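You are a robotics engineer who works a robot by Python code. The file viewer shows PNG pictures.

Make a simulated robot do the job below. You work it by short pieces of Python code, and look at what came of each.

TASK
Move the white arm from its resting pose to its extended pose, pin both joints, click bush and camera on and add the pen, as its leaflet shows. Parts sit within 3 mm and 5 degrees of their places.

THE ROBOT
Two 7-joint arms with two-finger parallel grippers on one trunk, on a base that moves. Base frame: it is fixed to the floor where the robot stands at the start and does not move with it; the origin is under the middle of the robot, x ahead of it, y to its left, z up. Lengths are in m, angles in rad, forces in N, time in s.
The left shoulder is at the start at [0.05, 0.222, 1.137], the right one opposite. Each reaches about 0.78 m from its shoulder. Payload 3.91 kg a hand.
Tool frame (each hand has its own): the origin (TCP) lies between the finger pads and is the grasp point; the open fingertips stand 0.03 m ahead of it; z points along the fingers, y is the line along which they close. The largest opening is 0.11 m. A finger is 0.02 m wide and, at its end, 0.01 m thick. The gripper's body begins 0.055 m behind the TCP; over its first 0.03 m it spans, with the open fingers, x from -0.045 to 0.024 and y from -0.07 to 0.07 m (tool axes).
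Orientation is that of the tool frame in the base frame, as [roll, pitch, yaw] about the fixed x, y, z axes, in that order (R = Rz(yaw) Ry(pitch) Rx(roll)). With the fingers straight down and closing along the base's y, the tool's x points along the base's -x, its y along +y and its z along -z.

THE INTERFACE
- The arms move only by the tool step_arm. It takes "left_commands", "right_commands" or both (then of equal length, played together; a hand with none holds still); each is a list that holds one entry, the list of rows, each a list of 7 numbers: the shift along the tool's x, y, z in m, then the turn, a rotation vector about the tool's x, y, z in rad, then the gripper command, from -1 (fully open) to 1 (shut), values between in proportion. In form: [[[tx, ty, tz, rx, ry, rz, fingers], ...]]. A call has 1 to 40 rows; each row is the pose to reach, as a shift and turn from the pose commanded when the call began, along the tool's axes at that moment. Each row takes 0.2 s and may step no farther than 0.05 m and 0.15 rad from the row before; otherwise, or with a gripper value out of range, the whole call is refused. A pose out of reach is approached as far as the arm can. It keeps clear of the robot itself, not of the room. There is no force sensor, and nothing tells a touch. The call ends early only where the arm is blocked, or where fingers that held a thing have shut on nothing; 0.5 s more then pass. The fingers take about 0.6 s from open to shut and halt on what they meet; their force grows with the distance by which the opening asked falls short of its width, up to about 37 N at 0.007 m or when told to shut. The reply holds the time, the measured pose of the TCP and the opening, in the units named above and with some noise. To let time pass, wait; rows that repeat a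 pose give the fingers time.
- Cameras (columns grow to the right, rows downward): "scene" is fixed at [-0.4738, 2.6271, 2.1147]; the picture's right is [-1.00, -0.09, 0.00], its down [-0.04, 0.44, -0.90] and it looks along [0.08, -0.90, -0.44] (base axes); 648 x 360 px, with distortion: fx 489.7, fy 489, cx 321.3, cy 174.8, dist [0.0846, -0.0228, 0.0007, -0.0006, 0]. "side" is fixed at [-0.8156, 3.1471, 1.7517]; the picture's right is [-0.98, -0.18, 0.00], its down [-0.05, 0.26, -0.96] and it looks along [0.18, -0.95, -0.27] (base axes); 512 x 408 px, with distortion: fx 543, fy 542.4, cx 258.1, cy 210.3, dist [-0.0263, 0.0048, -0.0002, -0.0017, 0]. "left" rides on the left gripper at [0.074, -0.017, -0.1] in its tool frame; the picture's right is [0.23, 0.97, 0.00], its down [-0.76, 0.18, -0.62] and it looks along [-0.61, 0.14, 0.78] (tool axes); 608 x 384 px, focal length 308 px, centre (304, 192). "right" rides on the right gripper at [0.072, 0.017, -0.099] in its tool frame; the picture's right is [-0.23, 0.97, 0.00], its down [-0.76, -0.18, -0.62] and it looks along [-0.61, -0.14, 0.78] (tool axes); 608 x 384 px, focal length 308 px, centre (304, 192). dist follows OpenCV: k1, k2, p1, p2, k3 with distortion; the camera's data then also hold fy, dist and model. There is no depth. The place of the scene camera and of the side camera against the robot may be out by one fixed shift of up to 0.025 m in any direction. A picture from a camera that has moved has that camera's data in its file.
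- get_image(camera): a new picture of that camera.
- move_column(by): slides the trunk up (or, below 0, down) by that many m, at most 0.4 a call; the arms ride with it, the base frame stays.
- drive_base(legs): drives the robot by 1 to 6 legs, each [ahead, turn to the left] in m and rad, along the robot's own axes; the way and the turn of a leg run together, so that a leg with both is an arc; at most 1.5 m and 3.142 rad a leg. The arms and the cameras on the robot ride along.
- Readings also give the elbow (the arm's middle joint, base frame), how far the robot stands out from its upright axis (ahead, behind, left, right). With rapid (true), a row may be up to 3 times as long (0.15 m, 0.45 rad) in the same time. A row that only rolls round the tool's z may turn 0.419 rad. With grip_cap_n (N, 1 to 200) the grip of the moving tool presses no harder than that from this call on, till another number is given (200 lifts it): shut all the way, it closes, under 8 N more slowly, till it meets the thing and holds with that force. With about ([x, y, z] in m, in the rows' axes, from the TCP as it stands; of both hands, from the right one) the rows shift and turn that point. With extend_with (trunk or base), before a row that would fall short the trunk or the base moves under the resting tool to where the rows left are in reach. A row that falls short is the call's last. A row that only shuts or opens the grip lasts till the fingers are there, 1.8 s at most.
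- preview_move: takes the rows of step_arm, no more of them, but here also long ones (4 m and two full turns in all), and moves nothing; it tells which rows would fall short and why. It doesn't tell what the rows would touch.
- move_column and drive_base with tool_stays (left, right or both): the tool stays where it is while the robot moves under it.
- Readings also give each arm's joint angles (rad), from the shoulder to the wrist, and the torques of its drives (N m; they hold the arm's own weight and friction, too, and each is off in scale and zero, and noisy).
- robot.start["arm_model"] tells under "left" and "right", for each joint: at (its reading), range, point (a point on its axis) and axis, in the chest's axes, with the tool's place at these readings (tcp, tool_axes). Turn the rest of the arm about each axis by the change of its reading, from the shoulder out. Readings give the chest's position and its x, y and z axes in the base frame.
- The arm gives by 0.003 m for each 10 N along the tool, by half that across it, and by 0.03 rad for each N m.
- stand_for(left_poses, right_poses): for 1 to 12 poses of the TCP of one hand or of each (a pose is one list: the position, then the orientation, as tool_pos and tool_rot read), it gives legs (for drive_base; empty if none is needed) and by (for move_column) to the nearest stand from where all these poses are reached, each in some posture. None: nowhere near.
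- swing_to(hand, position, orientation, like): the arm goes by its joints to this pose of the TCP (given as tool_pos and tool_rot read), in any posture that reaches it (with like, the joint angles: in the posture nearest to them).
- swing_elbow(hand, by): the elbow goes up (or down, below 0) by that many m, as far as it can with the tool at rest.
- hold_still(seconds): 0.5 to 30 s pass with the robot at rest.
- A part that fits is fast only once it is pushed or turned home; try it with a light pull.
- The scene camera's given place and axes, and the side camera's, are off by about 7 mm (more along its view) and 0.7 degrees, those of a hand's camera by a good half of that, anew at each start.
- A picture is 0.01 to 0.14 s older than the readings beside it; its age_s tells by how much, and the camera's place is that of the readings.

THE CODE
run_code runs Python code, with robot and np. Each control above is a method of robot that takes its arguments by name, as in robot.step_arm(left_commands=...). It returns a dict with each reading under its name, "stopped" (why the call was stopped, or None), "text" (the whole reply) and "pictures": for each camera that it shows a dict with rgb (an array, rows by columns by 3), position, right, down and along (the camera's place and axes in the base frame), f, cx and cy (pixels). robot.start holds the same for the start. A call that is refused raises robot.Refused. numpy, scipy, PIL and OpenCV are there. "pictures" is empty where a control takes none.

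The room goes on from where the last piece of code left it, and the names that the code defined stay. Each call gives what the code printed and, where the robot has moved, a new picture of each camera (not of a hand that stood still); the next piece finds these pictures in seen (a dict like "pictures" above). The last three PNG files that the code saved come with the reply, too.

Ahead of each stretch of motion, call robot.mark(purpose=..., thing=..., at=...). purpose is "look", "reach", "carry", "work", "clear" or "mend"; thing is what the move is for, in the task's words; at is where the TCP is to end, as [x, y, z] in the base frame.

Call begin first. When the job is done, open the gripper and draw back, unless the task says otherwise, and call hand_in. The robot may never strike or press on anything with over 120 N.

Request:
begin()

```text
The code runs in /workdir/runs/start0.
clock: 0.0
left_tool_pos: [0.4495, 0.0649, 1.1037]
left_tool_rot: [3.14, -0.001, -3.139]
left_width: 0.11
left_joint angles: [1.869, 0.372, -1.466, 1.484, -1.306, 1.803, -1.984]
left_joint torques: [13.39, 0.25, 5.56, -1.19, 0.03, -0.03, 0.02]
left_elbow: [0.3194, 0.3122, 1.2237]
right_tool_pos: [0.3637, -0.2891, 1.1852]
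right_tool_rot: [3.139, -0.001, -3.14]
right_width: 0.1099
right_joint angles: [-0.318, 2.26, 0.742, 1.778, -0.857, 1.705, -2.517]
right_joint torques: [7.26, 5.45, 4.2, -2.93, 0.06, -0.02, -0.02]
right_elbow: [0.1244, -0.4458, 1.323]
trunk travel left (down, up): [-0.379, 0.103]
robot x, y, heading: [0.0034, 0.001, -0.003]
stands out: [0.496, 0.293, 0.375, 0.518]
chest position: [-0.0, -0.0001, 1.1367]
chest axes: [[1.0, 0.0, 0.0], [0.0, 1.0, 0.0], [0.0, 0.0, 1.0]]
at 0 s; pictures: scene, right, left, side
```

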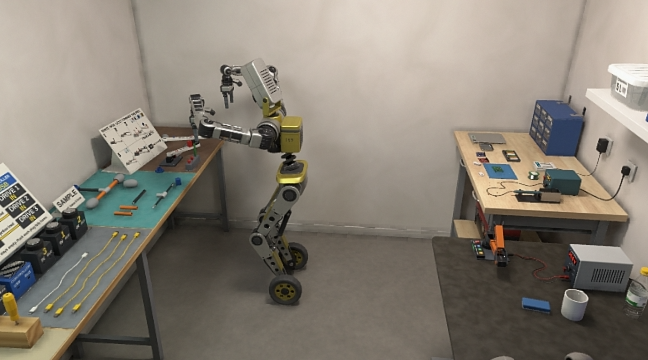

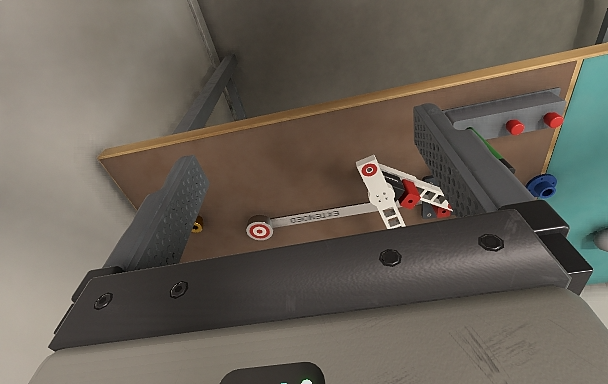

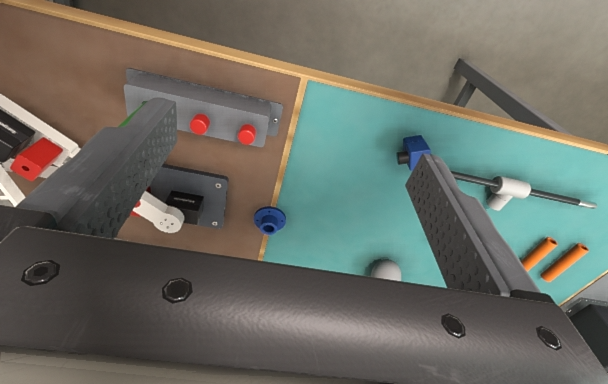

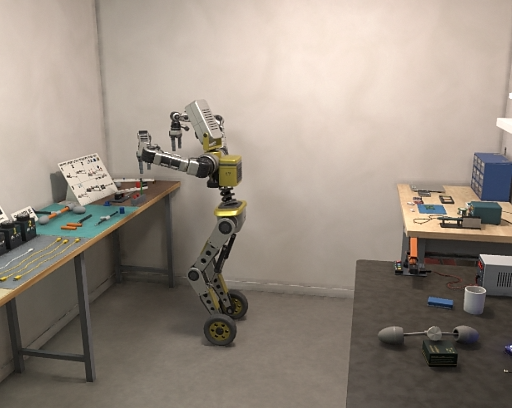

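```python
import numpy as np, cv2
from PIL import Image
S=robot.start
print(S.keys())
for k,v in S.items():
    if k not in('pictures',): print(k, v)
for k,p in S['pictures'].items():
    print(k,{a:b for a,b in p.items() if a!='rgb'})
def crop(img,box,s,name):
    im=Image.fromarray(img).crop(box)
    im=im.resize((im.width*s,im.height*s),Image.LANCZOS); im.save(name)
crop(S['pictures']['scene']['rgb'],(60,80,260,240),6,'a.png')
crop(S['pictures']['side']['rgb'],(30,120,210,250),6,'b.png')
```

```text
dict_keys(['stopped', 'text', 'clock', 'left_tool_pos', 'left_tool_rot', 'left_width', 'left_joint angles', 'left_joint torques', 'left_elbow', 'right_tool_pos', 'right_tool_rot', 'right_width', 'right_joint angles', 'right_joint torques', 'right_elbow', 'trunk travel left (down, up)', 'robot x, y, heading', 'stands out', 'chest position', 'chest axes', 'pictures', 'arm_model'])
stopped None
text clock: 0.0
left_tool_pos: [0.4495, 0.0649, 1.1037]
left_tool_rot: [3.14, -0.001, -3.139]
left_width: 0.11
left_joint angles: [1.869, 0.372, -1.466, 1.484, -1.306, 1.803, -1.984]
left_joint torques: [13.39, 0.25, 5.56, -1.19, 0.03, -0.03, 0.02]
left_elbow: [0.3194, 0.3122, 1.2237]
right_tool_pos: [0.3637, -0.2891, 1.1852]
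right_tool_rot: [3.139, -0.001, -3.14]
right_width: 0.1099
right_joint angles: [-0.318, 2.26, 0.742, 1.778, -0.857, 1.705, -2.517]
right_joint torques: [7.26, 5.45, 4.2, -2.93, 0.06, -0.02, -0.02]
right_elbow: [0.1244, -0.4458, 1.323]
trunk travel left (down, up): [-0.379, 0.103]
robot x, y, heading: [0.0034, 0.001, -0.003]
stands out: [0.496, 0.293, 0.375, 0.518]
chest position: [-0.0, -0.0001, 1.1367]
chest axes: [[1.0, 0.0, 0.0], [0.0, 1.0, 0.0], [0.0, 0.0, 1.0]]
clock 0.0
left_tool_pos [0.4495, 0.0649, 1.1037]
left_tool_rot [3.14, -0.001, -3.139]
left_width 0.11
left_joint angles [1.869, 0.372, -1.466, 1.484, -1.306, 1.803, -1.984]
left_joint torques [13.39, 0.25, 5.56, -1.19, 0.03, -0.03, 0.02]
left_elbow [0.3194, 0.3122, 1.2237]
right_tool_pos [0.3637, -0.2891, 1.1852]
right_tool_rot [3.139, -0.001, -3.14]
right_width 0.1099
right_joint angles [-0.318, 2.26, 0.742, 1.778, -0.857, 1.705, -2.517]
right_joint torques [7.26, 5.45, 4.2, -2.93, 0.06, -0.02, -0.02]
right_elbow [0.1244, -0.4458, 1.323]
trunk travel left (down, up) [-0.379, 0.103]
robot x, y, heading [0.0034, 0.001, -0.003]
stands out [0.496, 0.293, 0.375, 0.518]
chest position [-0.0, -0.0001, 1.1367]
chest axes [[1.0, 0.0, 0.0], [0.0, 1.0, 0.0], [0.0, 0.0, 1.0]]
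arm_model {'left': {'at': [1.86942, 0.37245, -1.46555, 1.48336, -1.30568, 1.80293, -1.98479], 'range': [[-1.15192, 2.96706], [-0.40143, 2.56563], [-2.56563, 2.56563], [0.03491, 2.51327], [-2.86234, 2.86234], [-2.00713, 2.00713], [-3.00197, 3.00197]], 'point': [[0.05, 0.1578, 0.0], [0.05, 0.2222, 0.0], [0.1295, 0.2547, 0.0245], [0.3212, 0.312, 0.0857], [0.3745, 0.2388, 0.112], [0.4511, 0.0643, 0.1571], [0.4511, 0.0643, 0.1021]], 'axis': [[0.0, -1.0, 0.0], [-0.2943, 0.0, 0.9557], [-0.8902, -0.3639, -0.2741], [0.3292, -0.0978, -0.9392], [-0.3915, 0.891, -0.23], [0.9155, 0.4022, 0.0], [0.0, 0.0, 1.0]], 'slides': [False, False, False, False, False, False, False], 'tcp': [0.4511, 0.0643, -0.0329], 'tool_axes': [[-1.0, 0.0, 0.0], [0.0, 1.0, 0.0], [0.0, 0.0, -1.0]]}, 'right': {'at': [-0.31695, 2.2609, 0.74229, 1.77919, -0.85765, 1.70554, -2.51642], 'range': [[-1.15192, 2.96706], [-0.40143, 2.56563], [-2.56563, 2.56563], [0.03491, 2.51327], [-2.86234, 2.86234], [-2.00713, 2.00713], [-3.00197, 3.00197]], 'point': [[0.05, -0.1578, 0.0], [0.05, -0.2222, 0.0], [0.0677, -0.2911, 0.054], [0.1263, -0.4431, 0.1853], [0.2077, -0.4029, 0.2107], [0.365, -0.2892, 0.2371], [0.365, -0.2891, 0.1821]], 'axis': [[0.0, -1.0, 0.0], [-0.9502, 0.0, 0.3116], [0.1984, -0.7712, 0.6049], [-0.4652, 0.4691, 0.7506], [0.803, 0.5806, 0.1348], [-0.5862, 0.8102, 0.0019], [-0.0007, 0.0019, -1.0]], 'slides': [False, False, False, False, False, False, False], 'tcp': [0.3649, -0.2889, 0.0471], 'tool_axes': [[-1.0, -0.0012, 0.0007], [-0.0012, 1.0, 0.0019], [-0.0007, 0.0019, -1.0]]}}
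scene {'position': array([-0.4738,  2.6271,  2.1147]), 'right': array([-0.9959, -0.0903,  0.    ]), 'down': array([-0.0395,  0.4355, -0.8993]), 'along': array([ 0.0812, -0.8957, -0.4373]), 'f': 489.7, 'cx': 321.3, 'cy': 174.8, 'fy': 489.0, 'dist': array([ 0.0846, -0.0228,  0.0007, -0.0006,  0.    ]), 'model': 'radial', 'age_s': 0.061}
right {'position': array([ 0.2922, -0.2725,  1.2833]), 'right': array([0.2263, 0.9741, 0.0023]), 'down': array([ 0.7626, -0.1786,  0.6218]), 'along': array([ 0.6061, -0.1389, -0.7832]), 'f': 307.7, 'cx': 304.0, 'cy': 192.0, 'age_s': 0.028}
left {'position': array([0.378 , 0.0461, 1.207 ]), 'right': array([-0.2271,  0.9739,  0.0016]), 'down': array([0.7625, 0.1767, 0.6223]), 'along': array([ 0.6058,  0.1426, -0.7828]), 'f': 307.7, 'cx': 304.0, 'cy': 192.0, 'age_s': 0.021}
side {'position': array([-0.8156,  3.1471,  1.7517]), 'right': array([-0.9832, -0.1825,  0.    ]), 'down': array([-0.0486,  0.2617, -0.9639]), 'along': array([ 0.176 , -0.9477, -0.2662]), 'f': 543.0, 'cx': 258.1, 'cy': 210.3, 'fy': 542.4, 'dist': array([-0.0263,  0.0048, -0.0002, -0.0017,  0.    ]), 'model': 'radial', 'age_s': 0.047}
at 0 s; pictures: a.png, b.png
```

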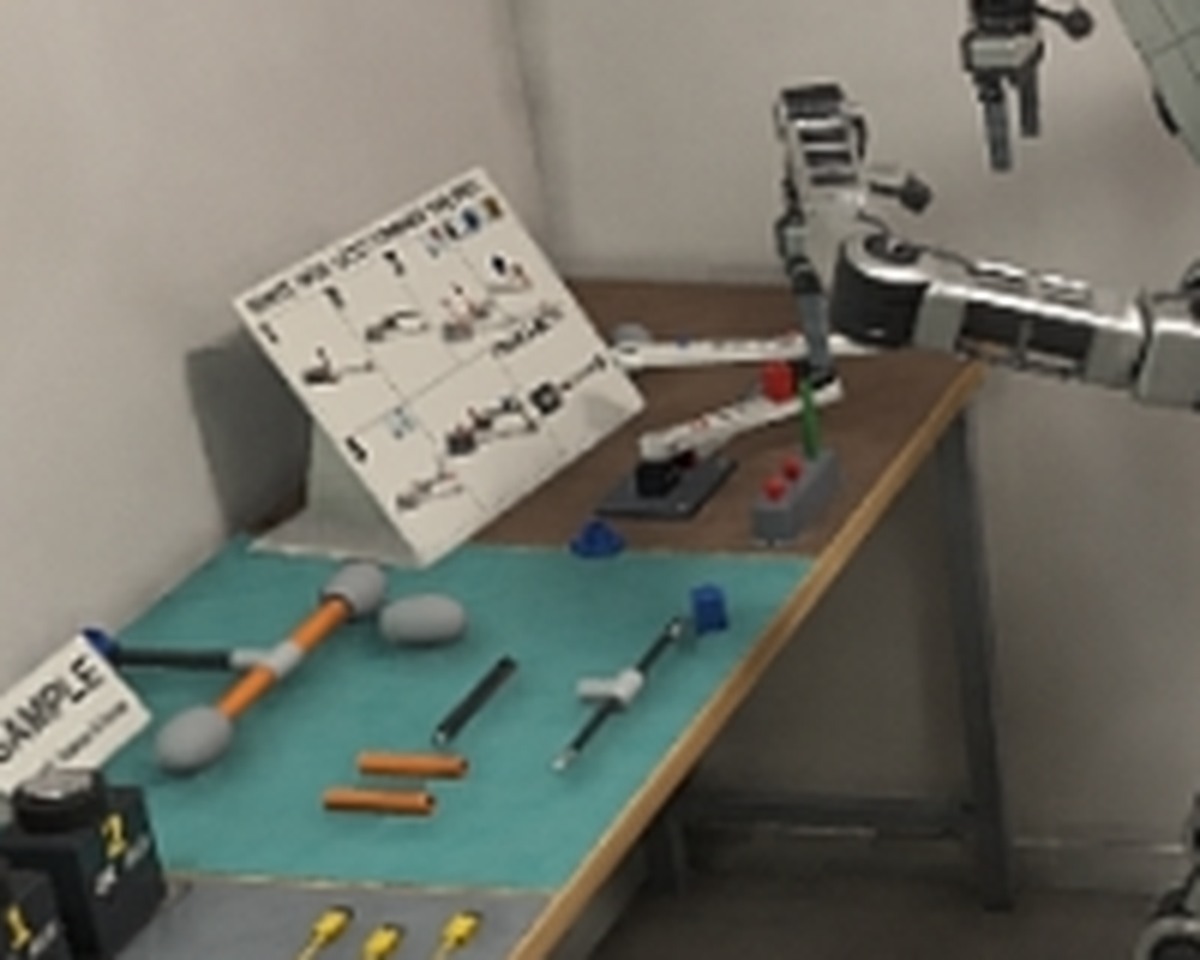

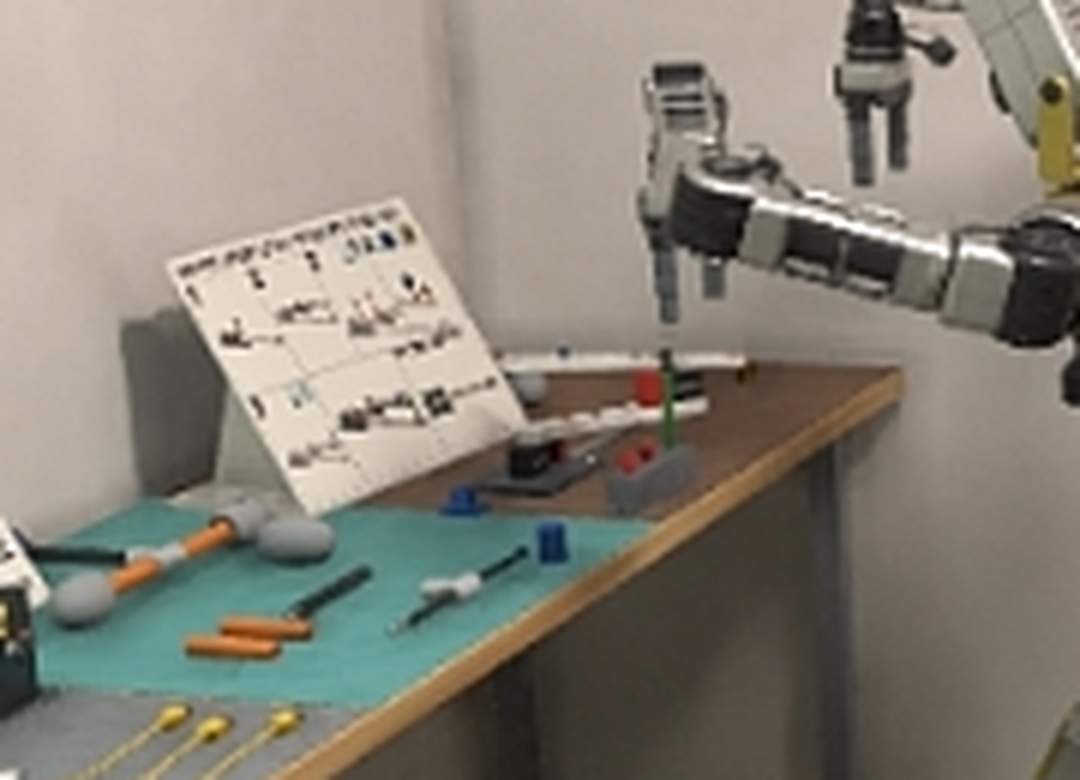

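```python
from scipy.spatial.transform import Rotation as Rot
def ray(p,u,v):
    f=p['f']; fy=p.get('fy',f)
    if 'dist' in p:
        K=np.array([[f,0,p['cx']],[0,fy,p['cy']],[0,0,1]])
        x,y=cv2.undistortPoints(np.array([[[u,v]]],float),K,np.array(p['dist']))[0,0]
    else: x,y=(u-p['cx'])/f,(v-p['cy'])/fy
    d=np.array(p['right'])*x+np.array(p['down'])*y+np.array(p['along'])
    return np.array(p['position']),d/np.linalg.norm(d)
def proj(p,X):
    X=np.atleast_2d(X)-np.array(p['position'])
    c=np.stack([X@p['right'],X@p['down'],X@p['along']],1)
    f=p['f']; fy=p.get('fy',f)
    K=np.array([[f,0,p['cx']],[0,fy,p['cy']],[0,0,1]])
    return cv2.projectPoints(c,np.zeros(3),np.zeros(3),K,np.array(p.get('dist',np.zeros(5)),float))[0][:,0]
def atz(p,u,v,z):
    o,d=ray(p,u,v); return o+d*(z-o[2])/d[2]
def tri(*obs):
    A=np.zeros((3,3));b=np.zeros(3);rs=[ray(*o) for o in obs]
    for o,d in rs:
        M=np.eye(3)-np.outer(d,d);A+=M;b+=M@o
    X=np.linalg.solve(A,b)
    return X.round(4),[round(float(np.linalg.norm(np.cross(X-o,d))),4) for o,d in rs]
def show(p,box=None,s=3,name='a.png',flip=False,grid=None):
    img=p['rgb'] if isinstance(p,dict) else p
    if box is None: box=(0,0,img.shape[1],img.shape[0])
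    im=Image.fromarray(img).crop(box)
    im=np.array(im.resize((im.width*s,im.height*s),Image.BICUBIC))
    if grid:
        for u in range((box[0]//grid+1)*grid,box[2],grid):
            x=int((u-box[0]+.5)*s); cv2.line(im,(x,0),(x,8),(255,255,0),1); cv2.putText(im,str(u),(x-12,20),0,.4,(255,255,0),1)
        for v in range((box[1]//grid+1)*grid,box[3],grid):
            y=int((v-box[1]+.5)*s); cv2.line(im,(0,y),(8,y),(255,255,0),1); cv2.putText(im,str(v),(10,y+4),0,.4,(255,255,0),1)
    if flip: im=im[::-1,::-1]
    Image.fromarray(im).save(name)
P0=S['pictures']
show(P0['right'],(180,60,608,280),3,'a.png',grid=20)
show(P0['left'],(0,40,450,290),3,'b.png',grid=20)
print('pin1',tri((P0['left'],200,123),(P0['right'],516,127)))
print('pin2',tri((P0['left'],247,133),(P0['right'],555,120)))
print('blue flange',tri((P0['left'],269,226),(P0['right'],547,189)))
print('flange w scene',tri((P0['left'],269,226),(P0['right'],547,189),(P0['scene'],60+598/6,80+525/6)))
print('corner',tri((P0['left'],303,77),(P0['right'],579,60)))
```

```text
pin1 (array([ 0.5492, -0.03  ,  0.8953]), [0.0014, 0.0014])
pin2 (array([0.5512, 0.0213, 0.8932]), [0.0011, 0.0011])
blue flange (array([0.7181, 0.0707, 0.8598]), [0.0056, 0.0056])
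flange w scene (array([0.7164, 0.0688, 0.8664]), [0.0027, 0.0091, 0.0069])
corner (array([0.4967, 0.0728, 0.8357]), [0.001, 0.001])
at 0 s; pictures: a.png, b.png
```

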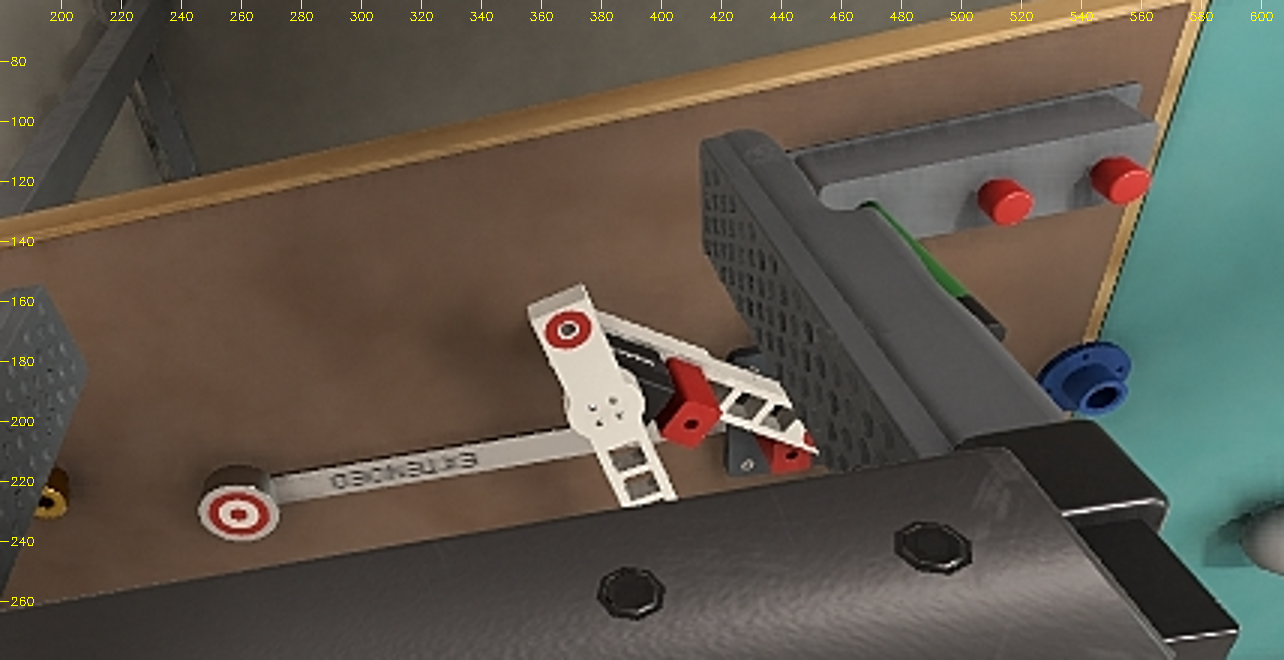

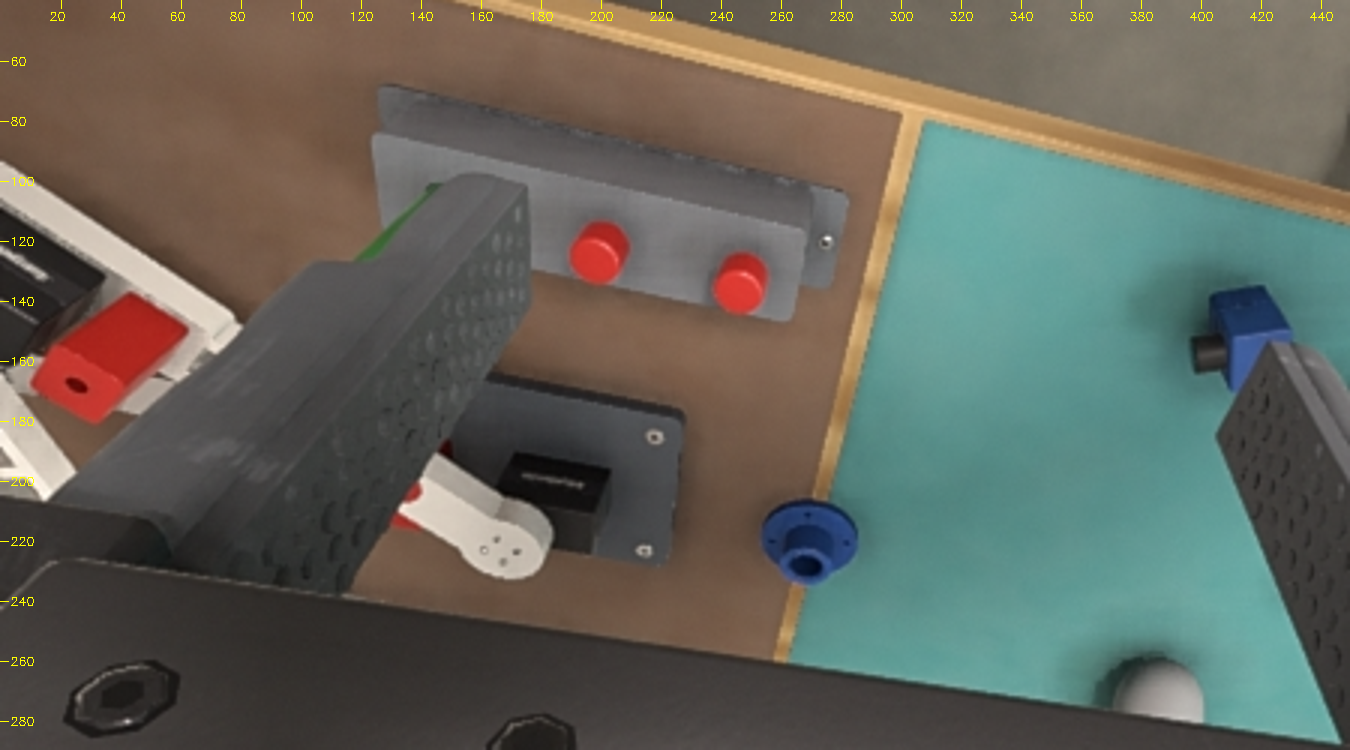

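```python
sc=[(232,300),(480,168),(647,405),(420,568)]; sd=[(165,262),(397,197),(530,432),(308,517)]
sc=[(60+u/6-.5,80+v/6-.5) for u,v in sc]; sd=[(30+u/6-.5,120+v/6-.5) for u,v in sd]
for a,b in zip(sc,sd): print(tri((P0['scene'],*a),(P0['side'],*b)))
for a in sc[2:]: print(atz(P0['scene'],*a,0.84))
for a in sd[2:]: print(atz(P0['side'],*a,0.84))
def pic(cam,n=1):
    ps=[robot.get_image(camera=cam)['pictures'][cam] for i in range(n)]
    p=dict(ps[-1]); p['rgb']=np.mean([q['rgb'] for q in ps],0).round().astype(np.uint8)
    for k in('position','right','down','along'): p[k]=np.mean([q[k] for q in ps],0)
    return p
r=robot.get_image(camera='scene'); print(r.keys(), r['text'])
ps=pic('scene',8)
H=cv2.getPerspectiveTransform(np.float32(sc),np.float32([(0,0),(1000,0),(1000,700),(0,700)]))
Image.fromarray(cv2.warpPerspective(ps['rgb'],H,(1000,700),flags=cv2.INTER_CUBIC)).save('a.png')
for nm,(u,v),z in [('target',(259,231),0.87),('bush',(195,227),0.855),('elbow hole',(369,169),0.95),('elbow axis',(381,197),0.95)]:
    print(nm,atz(P0['right'],u,v,z))
print(tri((P0['right'],410,201),(P0['left'],25,168)))
print('cam',atz(P0['left'],415,155,0.86))
```

```text
(array([0.9493, 0.2256, 1.1617]), [0.0011, 0.0011])
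(array([ 0.88  , -0.1365,  1.1704]), [0.0, 0.0])
(array([ 0.7613, -0.1729,  0.9019]), [0.0009, 0.0009])
(array([0.8119, 0.2442, 0.9097]), [0.004, 0.004])
[ 0.82494085 -0.31486677  0.84      ]
[0.88952431 0.10906928 0.84      ]
[ 0.87550686 -0.41554787  0.84      ]
[9.43446650e-01 7.35761681e-04 8.40000000e-01]
dict_keys(['stopped', 'text', 'taken', 'pictures']) taken
target [ 0.68493626 -0.45078419  0.87      ]
bush [ 0.66008897 -0.57530077  0.855     ]
elbow hole [ 0.53212903 -0.24025358  0.95      ]
elbow axis [ 0.58347798 -0.22850977  0.95      ]
(array([ 0.6084, -0.1876,  0.9465]), [0.0036, 0.0036])
cam [0.5529823  0.23747598 0.86      ]
at 0 s; pictures: a.png
```

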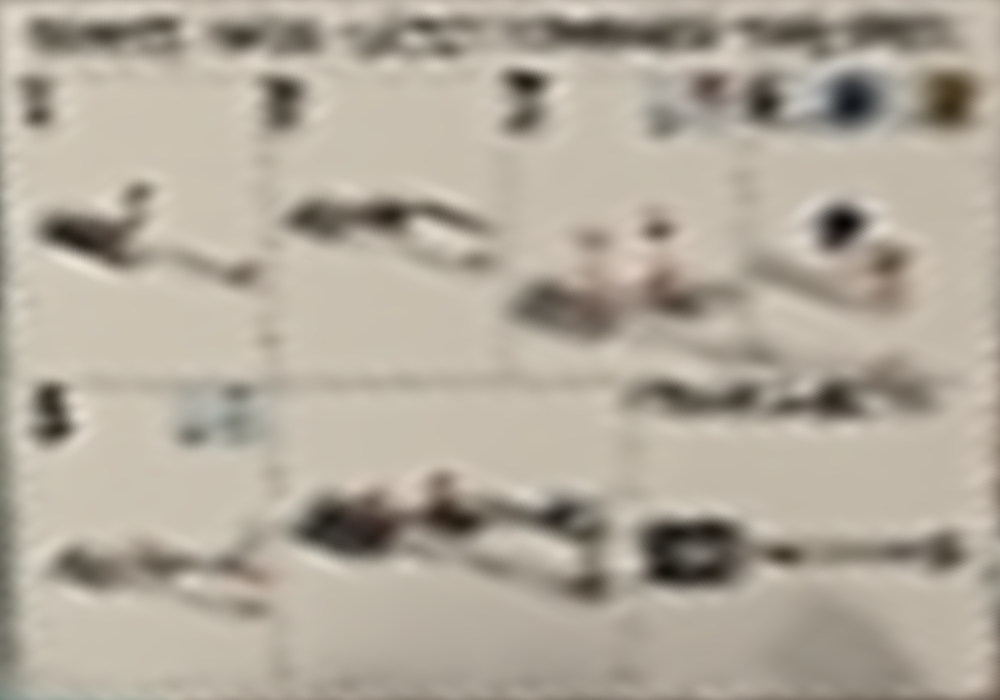

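```python
pd=pic('side',8)
known=np.array([[0.5492,-0.03,0.8953],[0.5512,0.0213,0.8932],[0.7181,0.0707,0.8598],[0.4967,0.0728,0.8357],[0.6084,-0.1876,0.9465]])
osc=np.array([(790,465),(775,485),(598,528),(815,558),(778,367)])/6+[59.5,79.5]
osd=np.array([(645,447),(628,457),(463,492),(655,521),(648,374)])/6+[29.5,119.5]
d1=proj(ps,known)-osc; d2=proj(pd,known)-osd
print(d1,d2)
d1=d1.mean(0);d2=d2.mean(0)
LC=[]
for a,b in zip(sc,sd):
    X,e=tri((ps,*(a+d1)),(pd,*(b+d2))); print(X,e); LC.append(X)
for a in sc[2:]: print(atz(ps,*(a+d1),0.836))
for a in sd[2:]: print(atz(pd,*(a+d2),0.836))
show(ps,(140,115,235,190),12,'a.png',grid=10)
show(pd,(95,165,190,225),12,'b.png',grid=10)
```

```text
[[ 2.05771478  1.24672096]
 [ 1.47238803  1.6844654 ]
 [ 1.13144162  1.98030342]
 [ 2.10712032  2.23296906]
 [ 2.0104237  -0.22661129]] [[2.17945593 5.02997981]
 [1.57183522 5.63232702]
 [1.3684247  5.63691486]
 [2.58843788 6.29933182]
 [2.06589393 3.67333487]]
[1.0169 0.0975 1.1028] [0.0011, 0.0011]
[ 0.9512 -0.2993  1.1055] [0.0012, 0.0012]
[ 0.8194 -0.3243  0.826 ] [0.0008, 0.0008]
[0.8655 0.1294 0.8429] [0.0036, 0.0036]
[ 0.80879842 -0.30205551  0.836     ]
[0.87559005 0.11829055 0.836     ]
[ 0.80215081 -0.28594481  0.836     ]
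[0.87555917 0.10392704 0.836     ]
at 0 s; pictures: a.png, b.png
```

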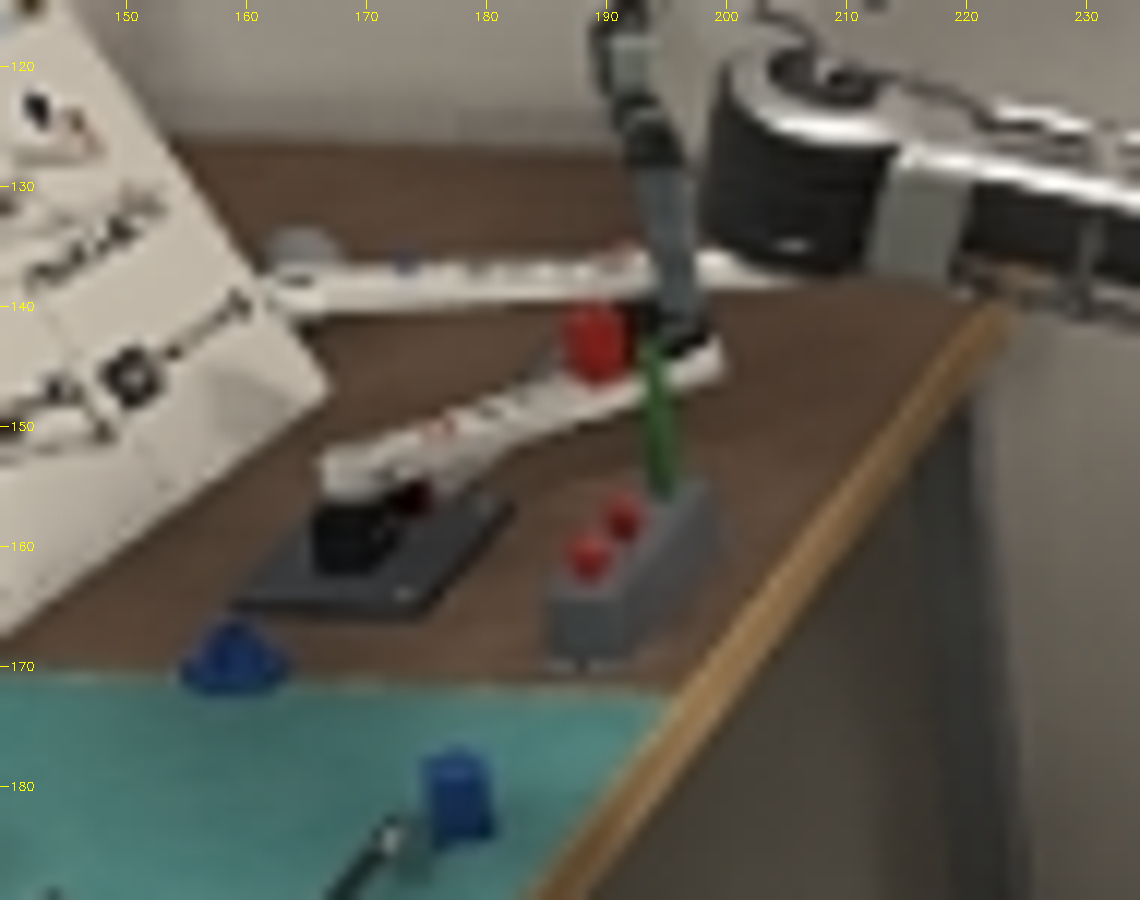

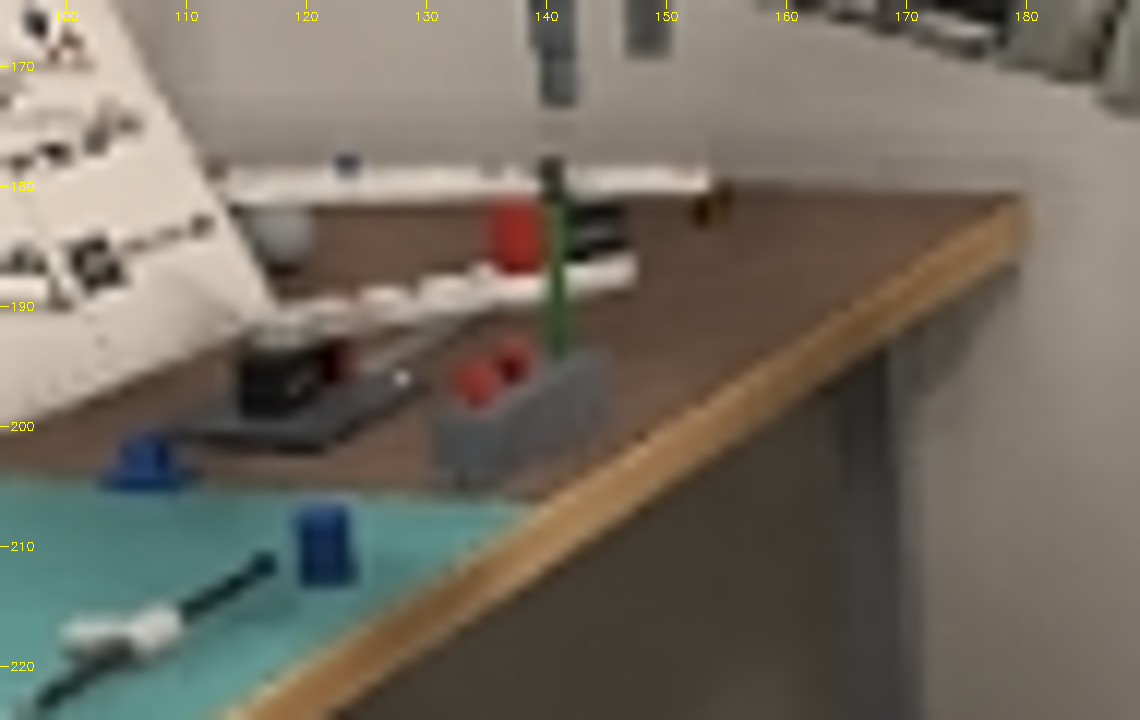

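```python
def Rm(rpy): return Rot.from_euler('xyz',rpy).as_matrix()
def rpy(R): return Rot.from_matrix(R).as_euler('xyz').tolist()
RD=np.diag([-1.,1,-1])
def Rdown(yaw=0,tilt=0,roll=0):
    # yaw about base z (deg); tilt>0: fingers lean away from the camera side (forward)
    return Rot.from_euler('z',yaw,degrees=True).as_matrix()@Rot.from_euler('y',-tilt,degrees=True).as_matrix()@Rot.from_euler('x',roll,degrees=True).as_matrix()@RD
def ps6(p,R): return list(map(float,p))+rpy(R)
print(Rdown(0,25)[:,2])
rp=[ps6(p,Rdown()) for p in [(0.66,-0.575,0.87),(0.69,-0.46,1.15),(0.69,-0.46,0.98),(0.55,-0.08,1.1),(0.55,0.02,0.9),(0.7,-0.09,0.93),(0.78,-0.2,0.96)]]
print(robot.stand_for(right_poses=rp)['text'])
print(robot.stand_for(right_poses=rp+[ps6((0.553,0.237,0.87),Rdown())])['text'])
print(robot.stand_for(right_poses=rp+[ps6((0.553,0.237,0.87),Rdown(90))])['text'])
print(robot.stand_for(right_poses=rp+[ps6((0.76,-0.13,1.125),Rdown(0,25))])['text'])
```

```text
[ 0.42261826  0.         -0.90630779]
legs: [[0.0, -0.244], [0.3092, 0.0], [0.0, 0.244]]
by: 0.0
legs: [[0.3, 0.0], [0.0, 0.262]]
by: 0.0
legs: [[0.3, 0.0], [0.0, 0.262]]
by: 0.0
legs: [[0.0, -0.244], [0.3092, 0.0], [0.0, 0.244]]
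by: 0.0
at 0 s; pictures: scene, side
```

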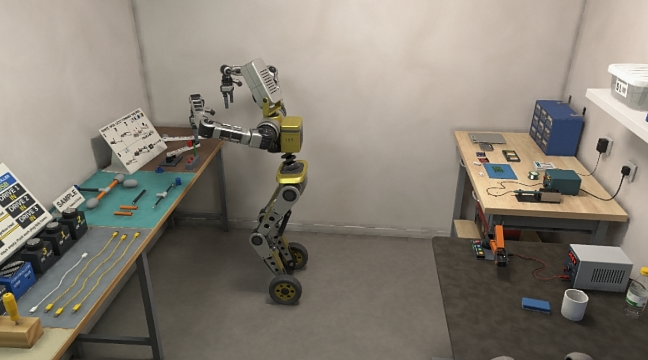

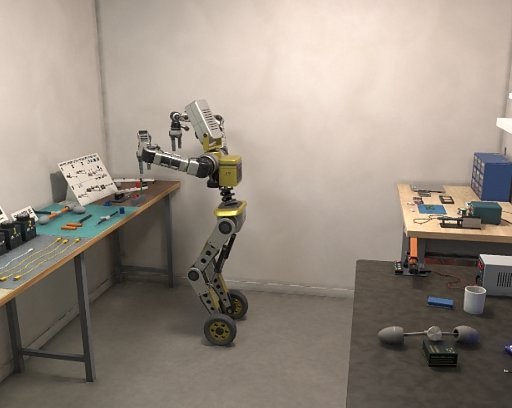

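```python
robot.mark(purpose="reach",thing="white arm",at=[0.64,-0.29,1.185])
r=robot.drive_base(legs=[[0.28,0]])
print(r['text'])
```

```text
clock: 2.2
left_tool_pos: [0.7324, 0.0653, 1.104]
left_tool_rot: [3.14, -0.001, -3.139]
left_width: 0.11
left_joint angles: [1.869, 0.372, -1.466, 1.484, -1.306, 1.803, -1.984]
left_joint torques: [13.2, 0.61, 5.48, -1.45, -0.1, 0.01, 0.04]
left_elbow: [0.6022, 0.3121, 1.2226]
right_tool_pos: [0.6442, -0.2886, 1.184]
right_tool_rot: [3.139, -0.003, -3.14]
right_width: 0.1099
right_joint angles: [-0.318, 2.262, 0.742, 1.778, -0.857, 1.705, -2.517]
right_joint torques: [7.57, 5.25, 3.85, -3.08, 0.06, -0.01, -0.06]
right_elbow: [0.4041, -0.4411, 1.3227]
trunk travel left (down, up): [-0.379, 0.103]
robot x, y, heading: [0.2822, 0.0027, -0.001]
stands out: [0.497, 0.293, 0.375, 0.518]
chest position: [0.2793, -0.0009, 1.1373]
chest axes: [[1.0, 0.0, -0.0005], [0.0, 1.0, 0.0], [0.0005, 0.0, 1.0]]
at 2 s; pictures: scene, right, left, side
```

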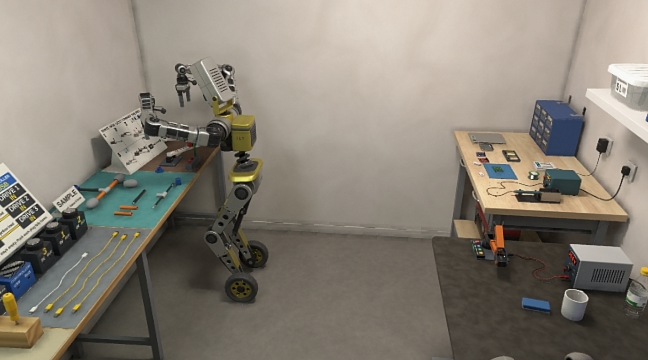

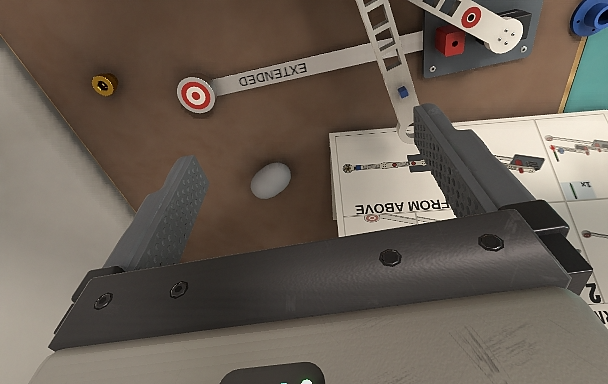

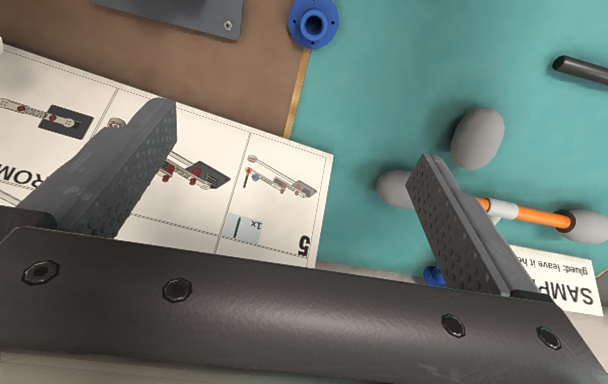

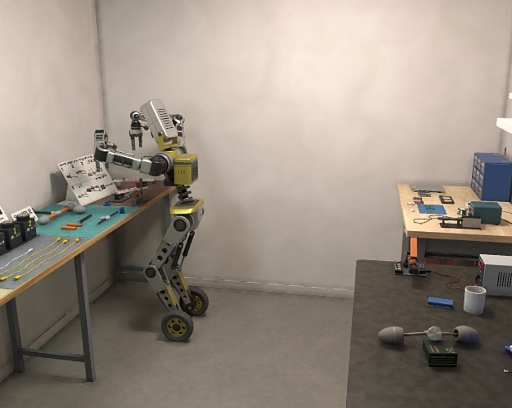

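```python
R1=pic('right',4); L1=pic('left',4)
show(R1,(330,0,608,240),4,'a.png',grid=20)
show(L1,(0,20,350,280),4,'b.png',flip=True)
print('target',tri((P0['right'],259,231),(R1,196,96)))
print('bush',tri((P0['right'],195,227),(R1,102,85)))
print('block1',tri((P0['right'],443,211),(R1,454,44)))
print('axis1',tri((P0['left'],166,223),(R1,506,35)))
print('BR',atz(R1,329,133,0.836),'BL',atz(L1,333,155,0.836))
CAM={'right':(np.array([0.072,0.017,-0.099]),None),'left':(np.array([0.074,-0.017,-0.1]),None)}
for h,p in(('right',R1),('left',L1)):
    R=Rm(r[h+'_tool_rot']); t=np.array(r[h+'_tool_pos'])
    C=R.T@np.stack([p['right'],p['down'],p['along']],1)
    print(h,R.T@(p['position']-t),C.T.round(4))
    CAM[h]=(CAM[h][0],C)
def vcam(h,t,R):
    o,C=CAM[h]; W=R@C
    return dict(position=np.array(t)+R@o,right=W[:,0],down=W[:,1],along=W[:,2],f=307.7,cx=304.,cy=192.)
LC=np.array([(1.017,0.098,1.10),(0.951,-0.30,1.105),(0.81,-0.30,0.836),(0.875,0.118,0.836)])
for t,R in [((0.76,-0.15,1.13),Rdown(0,32)),((0.78,-0.13,1.13),Rdown(0,36,0)),((0.78,-0.13,1.13),Rdown(0,36,8)),((0.78,-0.13,1.13),Rdown(-8,36,14))]:
    v=vcam('right',t,R); print(v['position'].round(3),proj(v,np.vstack([LC,(LC[0]+LC[3])/2,(LC[1]+LC[2])/2])).round().tolist())
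for t,R in [((0.78,0.0,1.13),Rdown(-25,36)),((0.76,-0.04,1.13),Rdown(-15,36,0)),((0.76,-0.08,1.13),Rdown(-8,36,-14))]:
    v=vcam('left',t,R); print(v['position'].round(3),proj(v,np.vstack([LC,(LC[0]+LC[3])/2,(LC[1]+LC[2])/2])).round().tolist())
```

```text
target (array([ 0.7007, -0.4586,  0.8537]), [0.0007, 0.0007])
bush (array([ 0.6549, -0.5722,  0.8619]), [0.0015, 0.0015])
block1 (array([ 0.7051, -0.1142,  0.8767]), [0.0003, 0.0003])
axis1 (array([ 0.7003, -0.0694,  0.9081]), [0.0024, 0.0024])
BR [ 0.81069362 -0.28543998  0.836     ] BL [0.86951024 0.13724342 0.836     ]
right [ 0.07056899  0.01656646 -0.09814611] [[-2.271e-01  9.738e-01  6.000e-04]
 [-7.603e-01 -1.769e-01 -6.249e-01]
 [-6.085e-01 -1.425e-01  7.807e-01]]
left [ 0.07515067 -0.01914568 -0.10035552] [[ 0.225   0.9744  0.0011]
 [-0.7616  0.1765 -0.6235]
 [-0.6076  0.1395  0.7818]]
[ 0.646 -0.133  1.176] [[566.0, 196.0], [200.0, 247.0], [122.0, -58.0], [565.0, -113.0], [566.0, 53.0], [163.0, 104.0]]
[ 0.664 -0.113  1.168] [[552.0, 178.0], [171.0, 235.0], [65.0, -104.0], [565.0, -170.0], [558.0, 24.0], [123.0, 84.0]]
[ 0.663 -0.127  1.169] [[512.0, 167.0], [148.0, 256.0], [8.0, -94.0], [492.0, -144.0], [503.0, 26.0], [85.0, 100.0]]
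[ 0.663 -0.121  1.169] [[525.0, 140.0], [168.0, 267.0], [-2.0, -56.0], [473.0, -182.0], [502.0, -4.0], [92.0, 122.0]]
[0.665 0.035 1.167] [[452.0, 235.0], [104.0, 199.0], [70.0, -90.0], [511.0, -100.0], [479.0, 86.0], [88.0, 66.0]]
[ 0.641 -0.026  1.167] [[439.0, 240.0], [90.0, 192.0], [72.0, -130.0], [514.0, -48.0], [473.0, 110.0], [82.0, 47.0]]
[ 0.643 -0.056  1.168] [[484.0, 285.0], [145.0, 171.0], [193.0, -133.0], [625.0, -1.0], [547.0, 157.0], [167.0, 32.0]]
at 2 s; pictures: a.png, b.png
```

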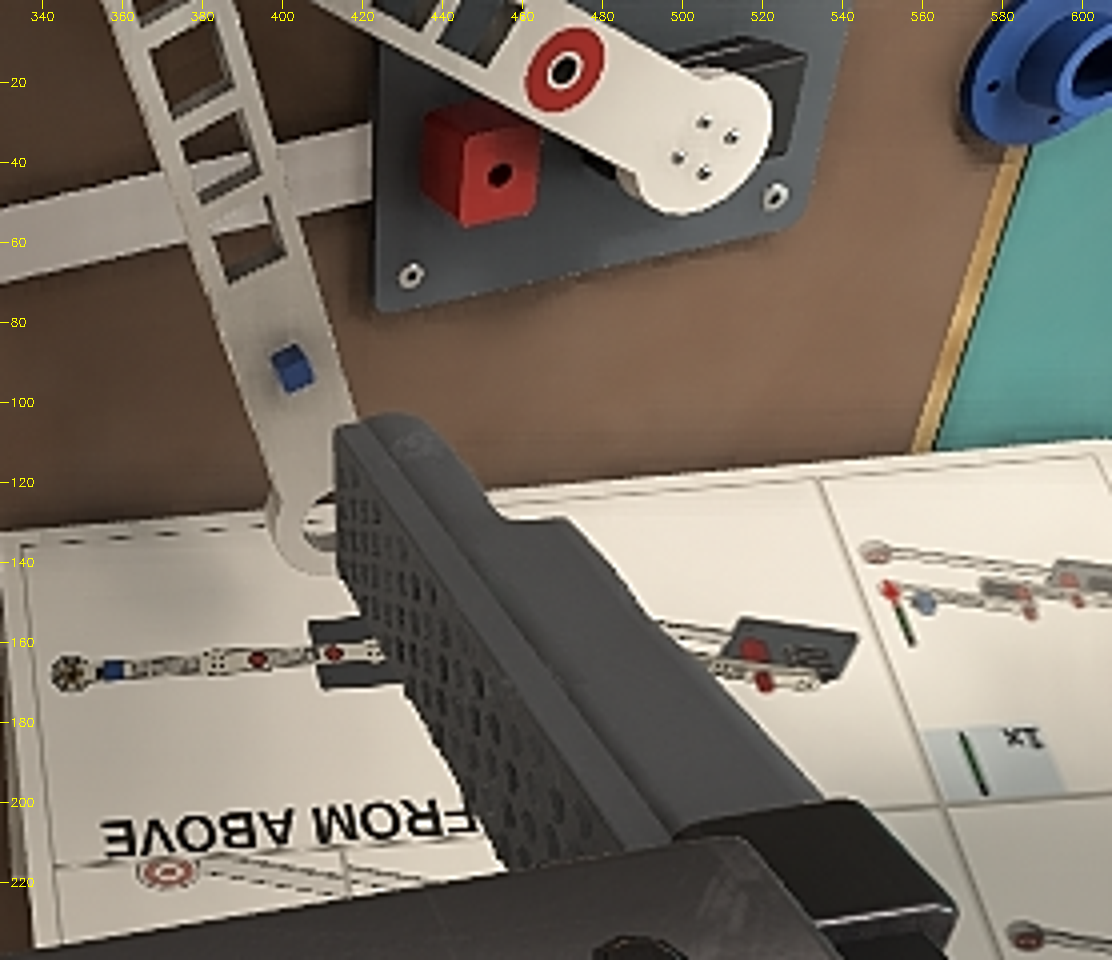

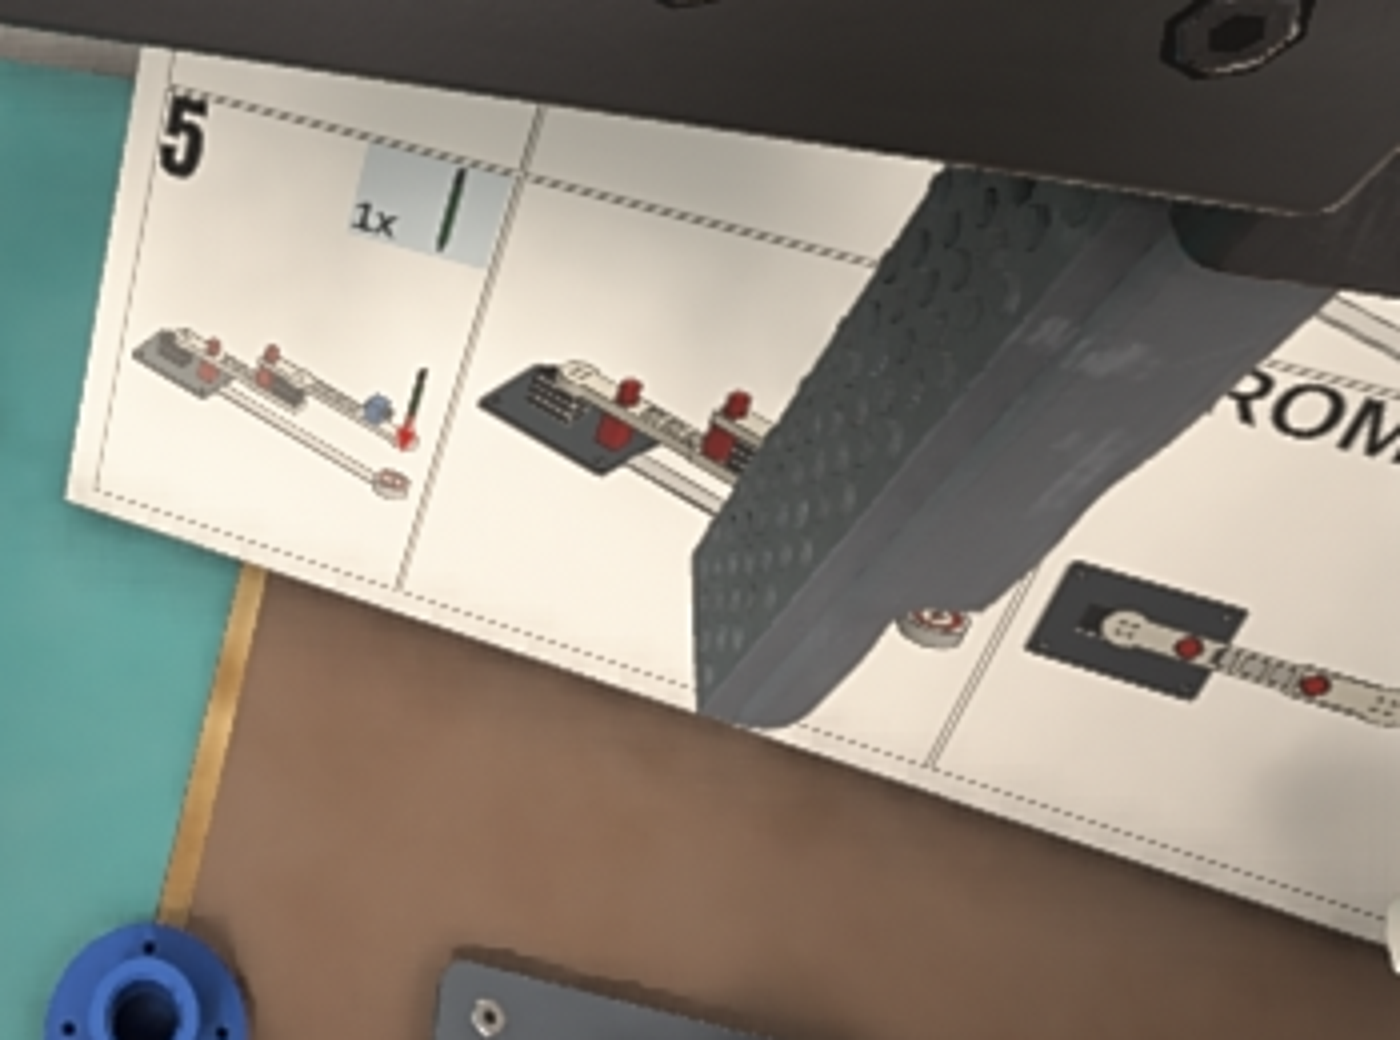

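```python
for h in('right','left'):
    A=np.array([np.r_[q['position'],q['along']] for q in [robot.get_image(camera=h)['pictures'][h] for i in range(12)]])
    print(h,A.mean(0).round(4),A.std(0).round(4))
from scipy.spatial.transform import Slerp
CMD={h:(np.array(r[h+'_tool_pos']),Rm(r[h+'_tool_rot'])) for h in('left','right')}
GR={'left':-1.,'right':-1.}
def gw(w): return float(np.clip(1-2*w/0.11,-1,1))
def path(h,wps,v=0.035,w=0.11,blend=0.25,start=None):
    """wps: list of (pos,R,grip) ; returns list of (pos,R,grip) samples, smooth"""
    p0,R0=start or CMD[h]; P=[np.array(p0,float)];Rs=[R0];G=[GR[h]]
    for p,R,g in wps:
        P.append(P[-1] if p is None else np.array(p,float));Rs.append(Rs[-1] if R is None else R);G.append(G[-1] if g is None else g)
    P=np.array(P);RR=Rot.from_matrix(np.array(Rs))
    d=[max(np.linalg.norm(P[i+1]-P[i])/v,(RR[i].inv()*RR[i+1]).magnitude()/w,1e-3) for i in range(len(P)-1)]
    T=np.r_[0,np.cumsum(d)];tot=T[-1]
    N=1001;tt=np.linspace(0,tot,N)
    X=np.stack([np.interp(tt,T,P[:,k]) for k in range(3)],1)
    for i in range(1,len(P)-1):   # round the corners
        b=blend*min(d[i-1],d[i])*1.6
        m=(tt>T[i]-b)&(tt<T[i]+b); s=((tt[m]-T[i]+b)/(2*b))[:,None]
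        a=P[i]+(P[i-1]-P[i])*b/d[i-1]; c=P[i]+(P[i+1]-P[i])*b/d[i]
        X[m]=(1-s)**2*a+2*s*(1-s)*P[i]+s**2*c
    n=int(np.ceil(tot+1.2))
    sp=np.array([min(1,(i+.8)/2.2,(n-i-.2)/2.2) for i in range(n)]); s=np.cumsum(sp)/sp.sum()*tot; s=np.minimum(s,tot)
    sl=Slerp(T,RR)
    return [(np.array([np.interp(t,tt,X[:,k]) for k in range(3)]),sl(t).as_matrix(),float(np.interp(t,T,G))) for t in s]
def rows(h,smp):
    p0,R0=CMD[h]
    return [[*map(float,R0.T@(p-p0)),*map(float,Rot.from_matrix(R0.T@R).as_rotvec()),float(np.clip(g,-1,1))] for p,R,g in smp]
LAST=r
def play(d,quiet=False,**kw):
    global LAST
    n=max(len(s) for s in d.values())
    d={h:s+[s[-1]]*(n-len(s)) for h,s in d.items()}
    r=robot.step_arm(**{h+'_commands':[rows(h,s)] for h,s in d.items()},**kw); LAST=r
    for h,s in d.items():
        CMD[h]=(s[-1][0],s[-1][1]);GR[h]=s[-1][2]
        e=np.array(r[h+'_tool_pos'])-CMD[h][0]; er=Rot.from_matrix(Rm(r[h+'_tool_rot'])@CMD[h][1].T).as_rotvec()
        if not quiet: print(h,'pos',r[h+'_tool_pos'],'err mm',(e*1000).round(1),'rot err',er.round(3),'w',r[h+'_width'],'q',r[h+'_joint angles'],'tq',r[h+'_joint torques'])
    if r['stopped']: print('STOPPED',r['stopped'],r['text'])
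    return r
def go(h,wps,v=0.035,w=0.11,blend=0.25,**kw): return play({h:path(h,wps,v,w,blend)},**kw)
def prev(h,wps,**k):
    r=robot.preview_move(**{h+'_commands':[rows(h,path(h,wps,**k))]}); print(r['text']); return r
prev('right',[((0.78,-0.14,1.13),Rdown(0,36),None)])
```

```text
right [ 0.5739 -0.2724  1.2824  0.6064 -0.1395 -0.7829] [0. 0. 0. 0. 0. 0.]
left [ 0.6574  0.0458  1.2044  0.6065  0.1423 -0.7822] [0. 0. 0. 0. 0. 0.]
every row is in reach
at 2 s; pictures: scene, side
```

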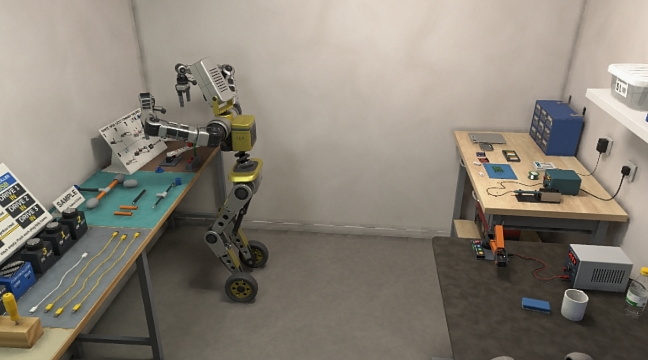

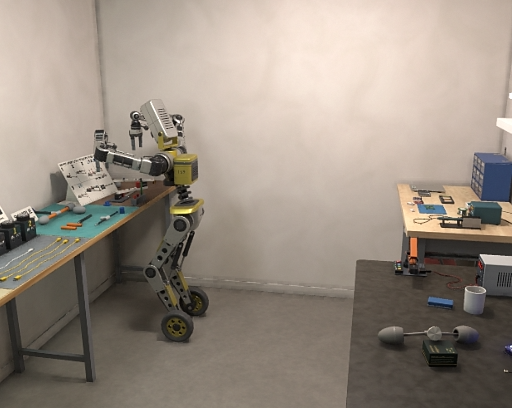

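```python
robot.mark(purpose="look",thing="leaflet",at=[0.78,-0.14,1.13])
r=go('right',[((0.78,-0.14,1.13),Rdown(0,36),None)])
print(r['text'])
R2=pic('right',6)
print(R2['position'],vcam('right',*CMD['right'])['position'], r['pictures'].keys())
show(R2,(130,0,380,240),5,'a.png',flip=True)
show(R2,(340,0,608,240),5,'b.png',flip=True)
```

```text
right pos [0.7807, -0.1404, 1.1291] err mm [ 0.7 -0.4 -0.9] rot err [-0.001  0.     0.004] w 0.1099 q [-0.77, 2.522, 1.079, 1.876, -1.546, 1.157, -1.93] tq [10.62, 0.99, 4.58, -3.02, -0.46, -0.3, -0.06]
clock: 4.4
left_tool_pos: [0.7326, 0.0654, 1.1043]
left_tool_rot: [3.14, -0.001, -3.139]
left_width: 0.11
left_joint angles: [1.869, 0.372, -1.466, 1.484, -1.306, 1.803, -1.984]
left_joint torques: [12.99, -0.4, 5.65, -1.1, -0.08, -0.04, -0.05]
left_elbow: [0.6009, 0.3125, 1.2269]
right_tool_pos: [0.7807, -0.1404, 1.1291]
right_tool_rot: [-3.14, 0.628, -3.137]
right_width: 0.1099
right_joint angles: [-0.77, 2.522, 1.079, 1.876, -1.546, 1.157, -1.93]
right_joint torques: [10.62, 0.99, 4.58, -3.02, -0.46, -0.3, -0.06]
right_elbow: [0.5109, -0.3811, 1.3113]
right joints allow a turn about the tool's z of: [4.887, -1.047]
trunk travel left (down, up): [-0.379, 0.103]
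robot x, y, heading: [0.2815, 0.0029, -0.002]
stands out: [0.527, 0.293, 0.375, 0.45]
chest position: [0.2795, -0.0009, 1.1372]
chest axes: [[1.0, 0.0, 0.0], [0.0, 1.0, 0.0], [0.0, 0.0, 1.0]]
[ 0.6647 -0.1247  1.1665] [ 0.66356004 -0.123       1.16777214] dict_keys([])
at 4 s; pictures: scene, right, side, a.png, b.png
```

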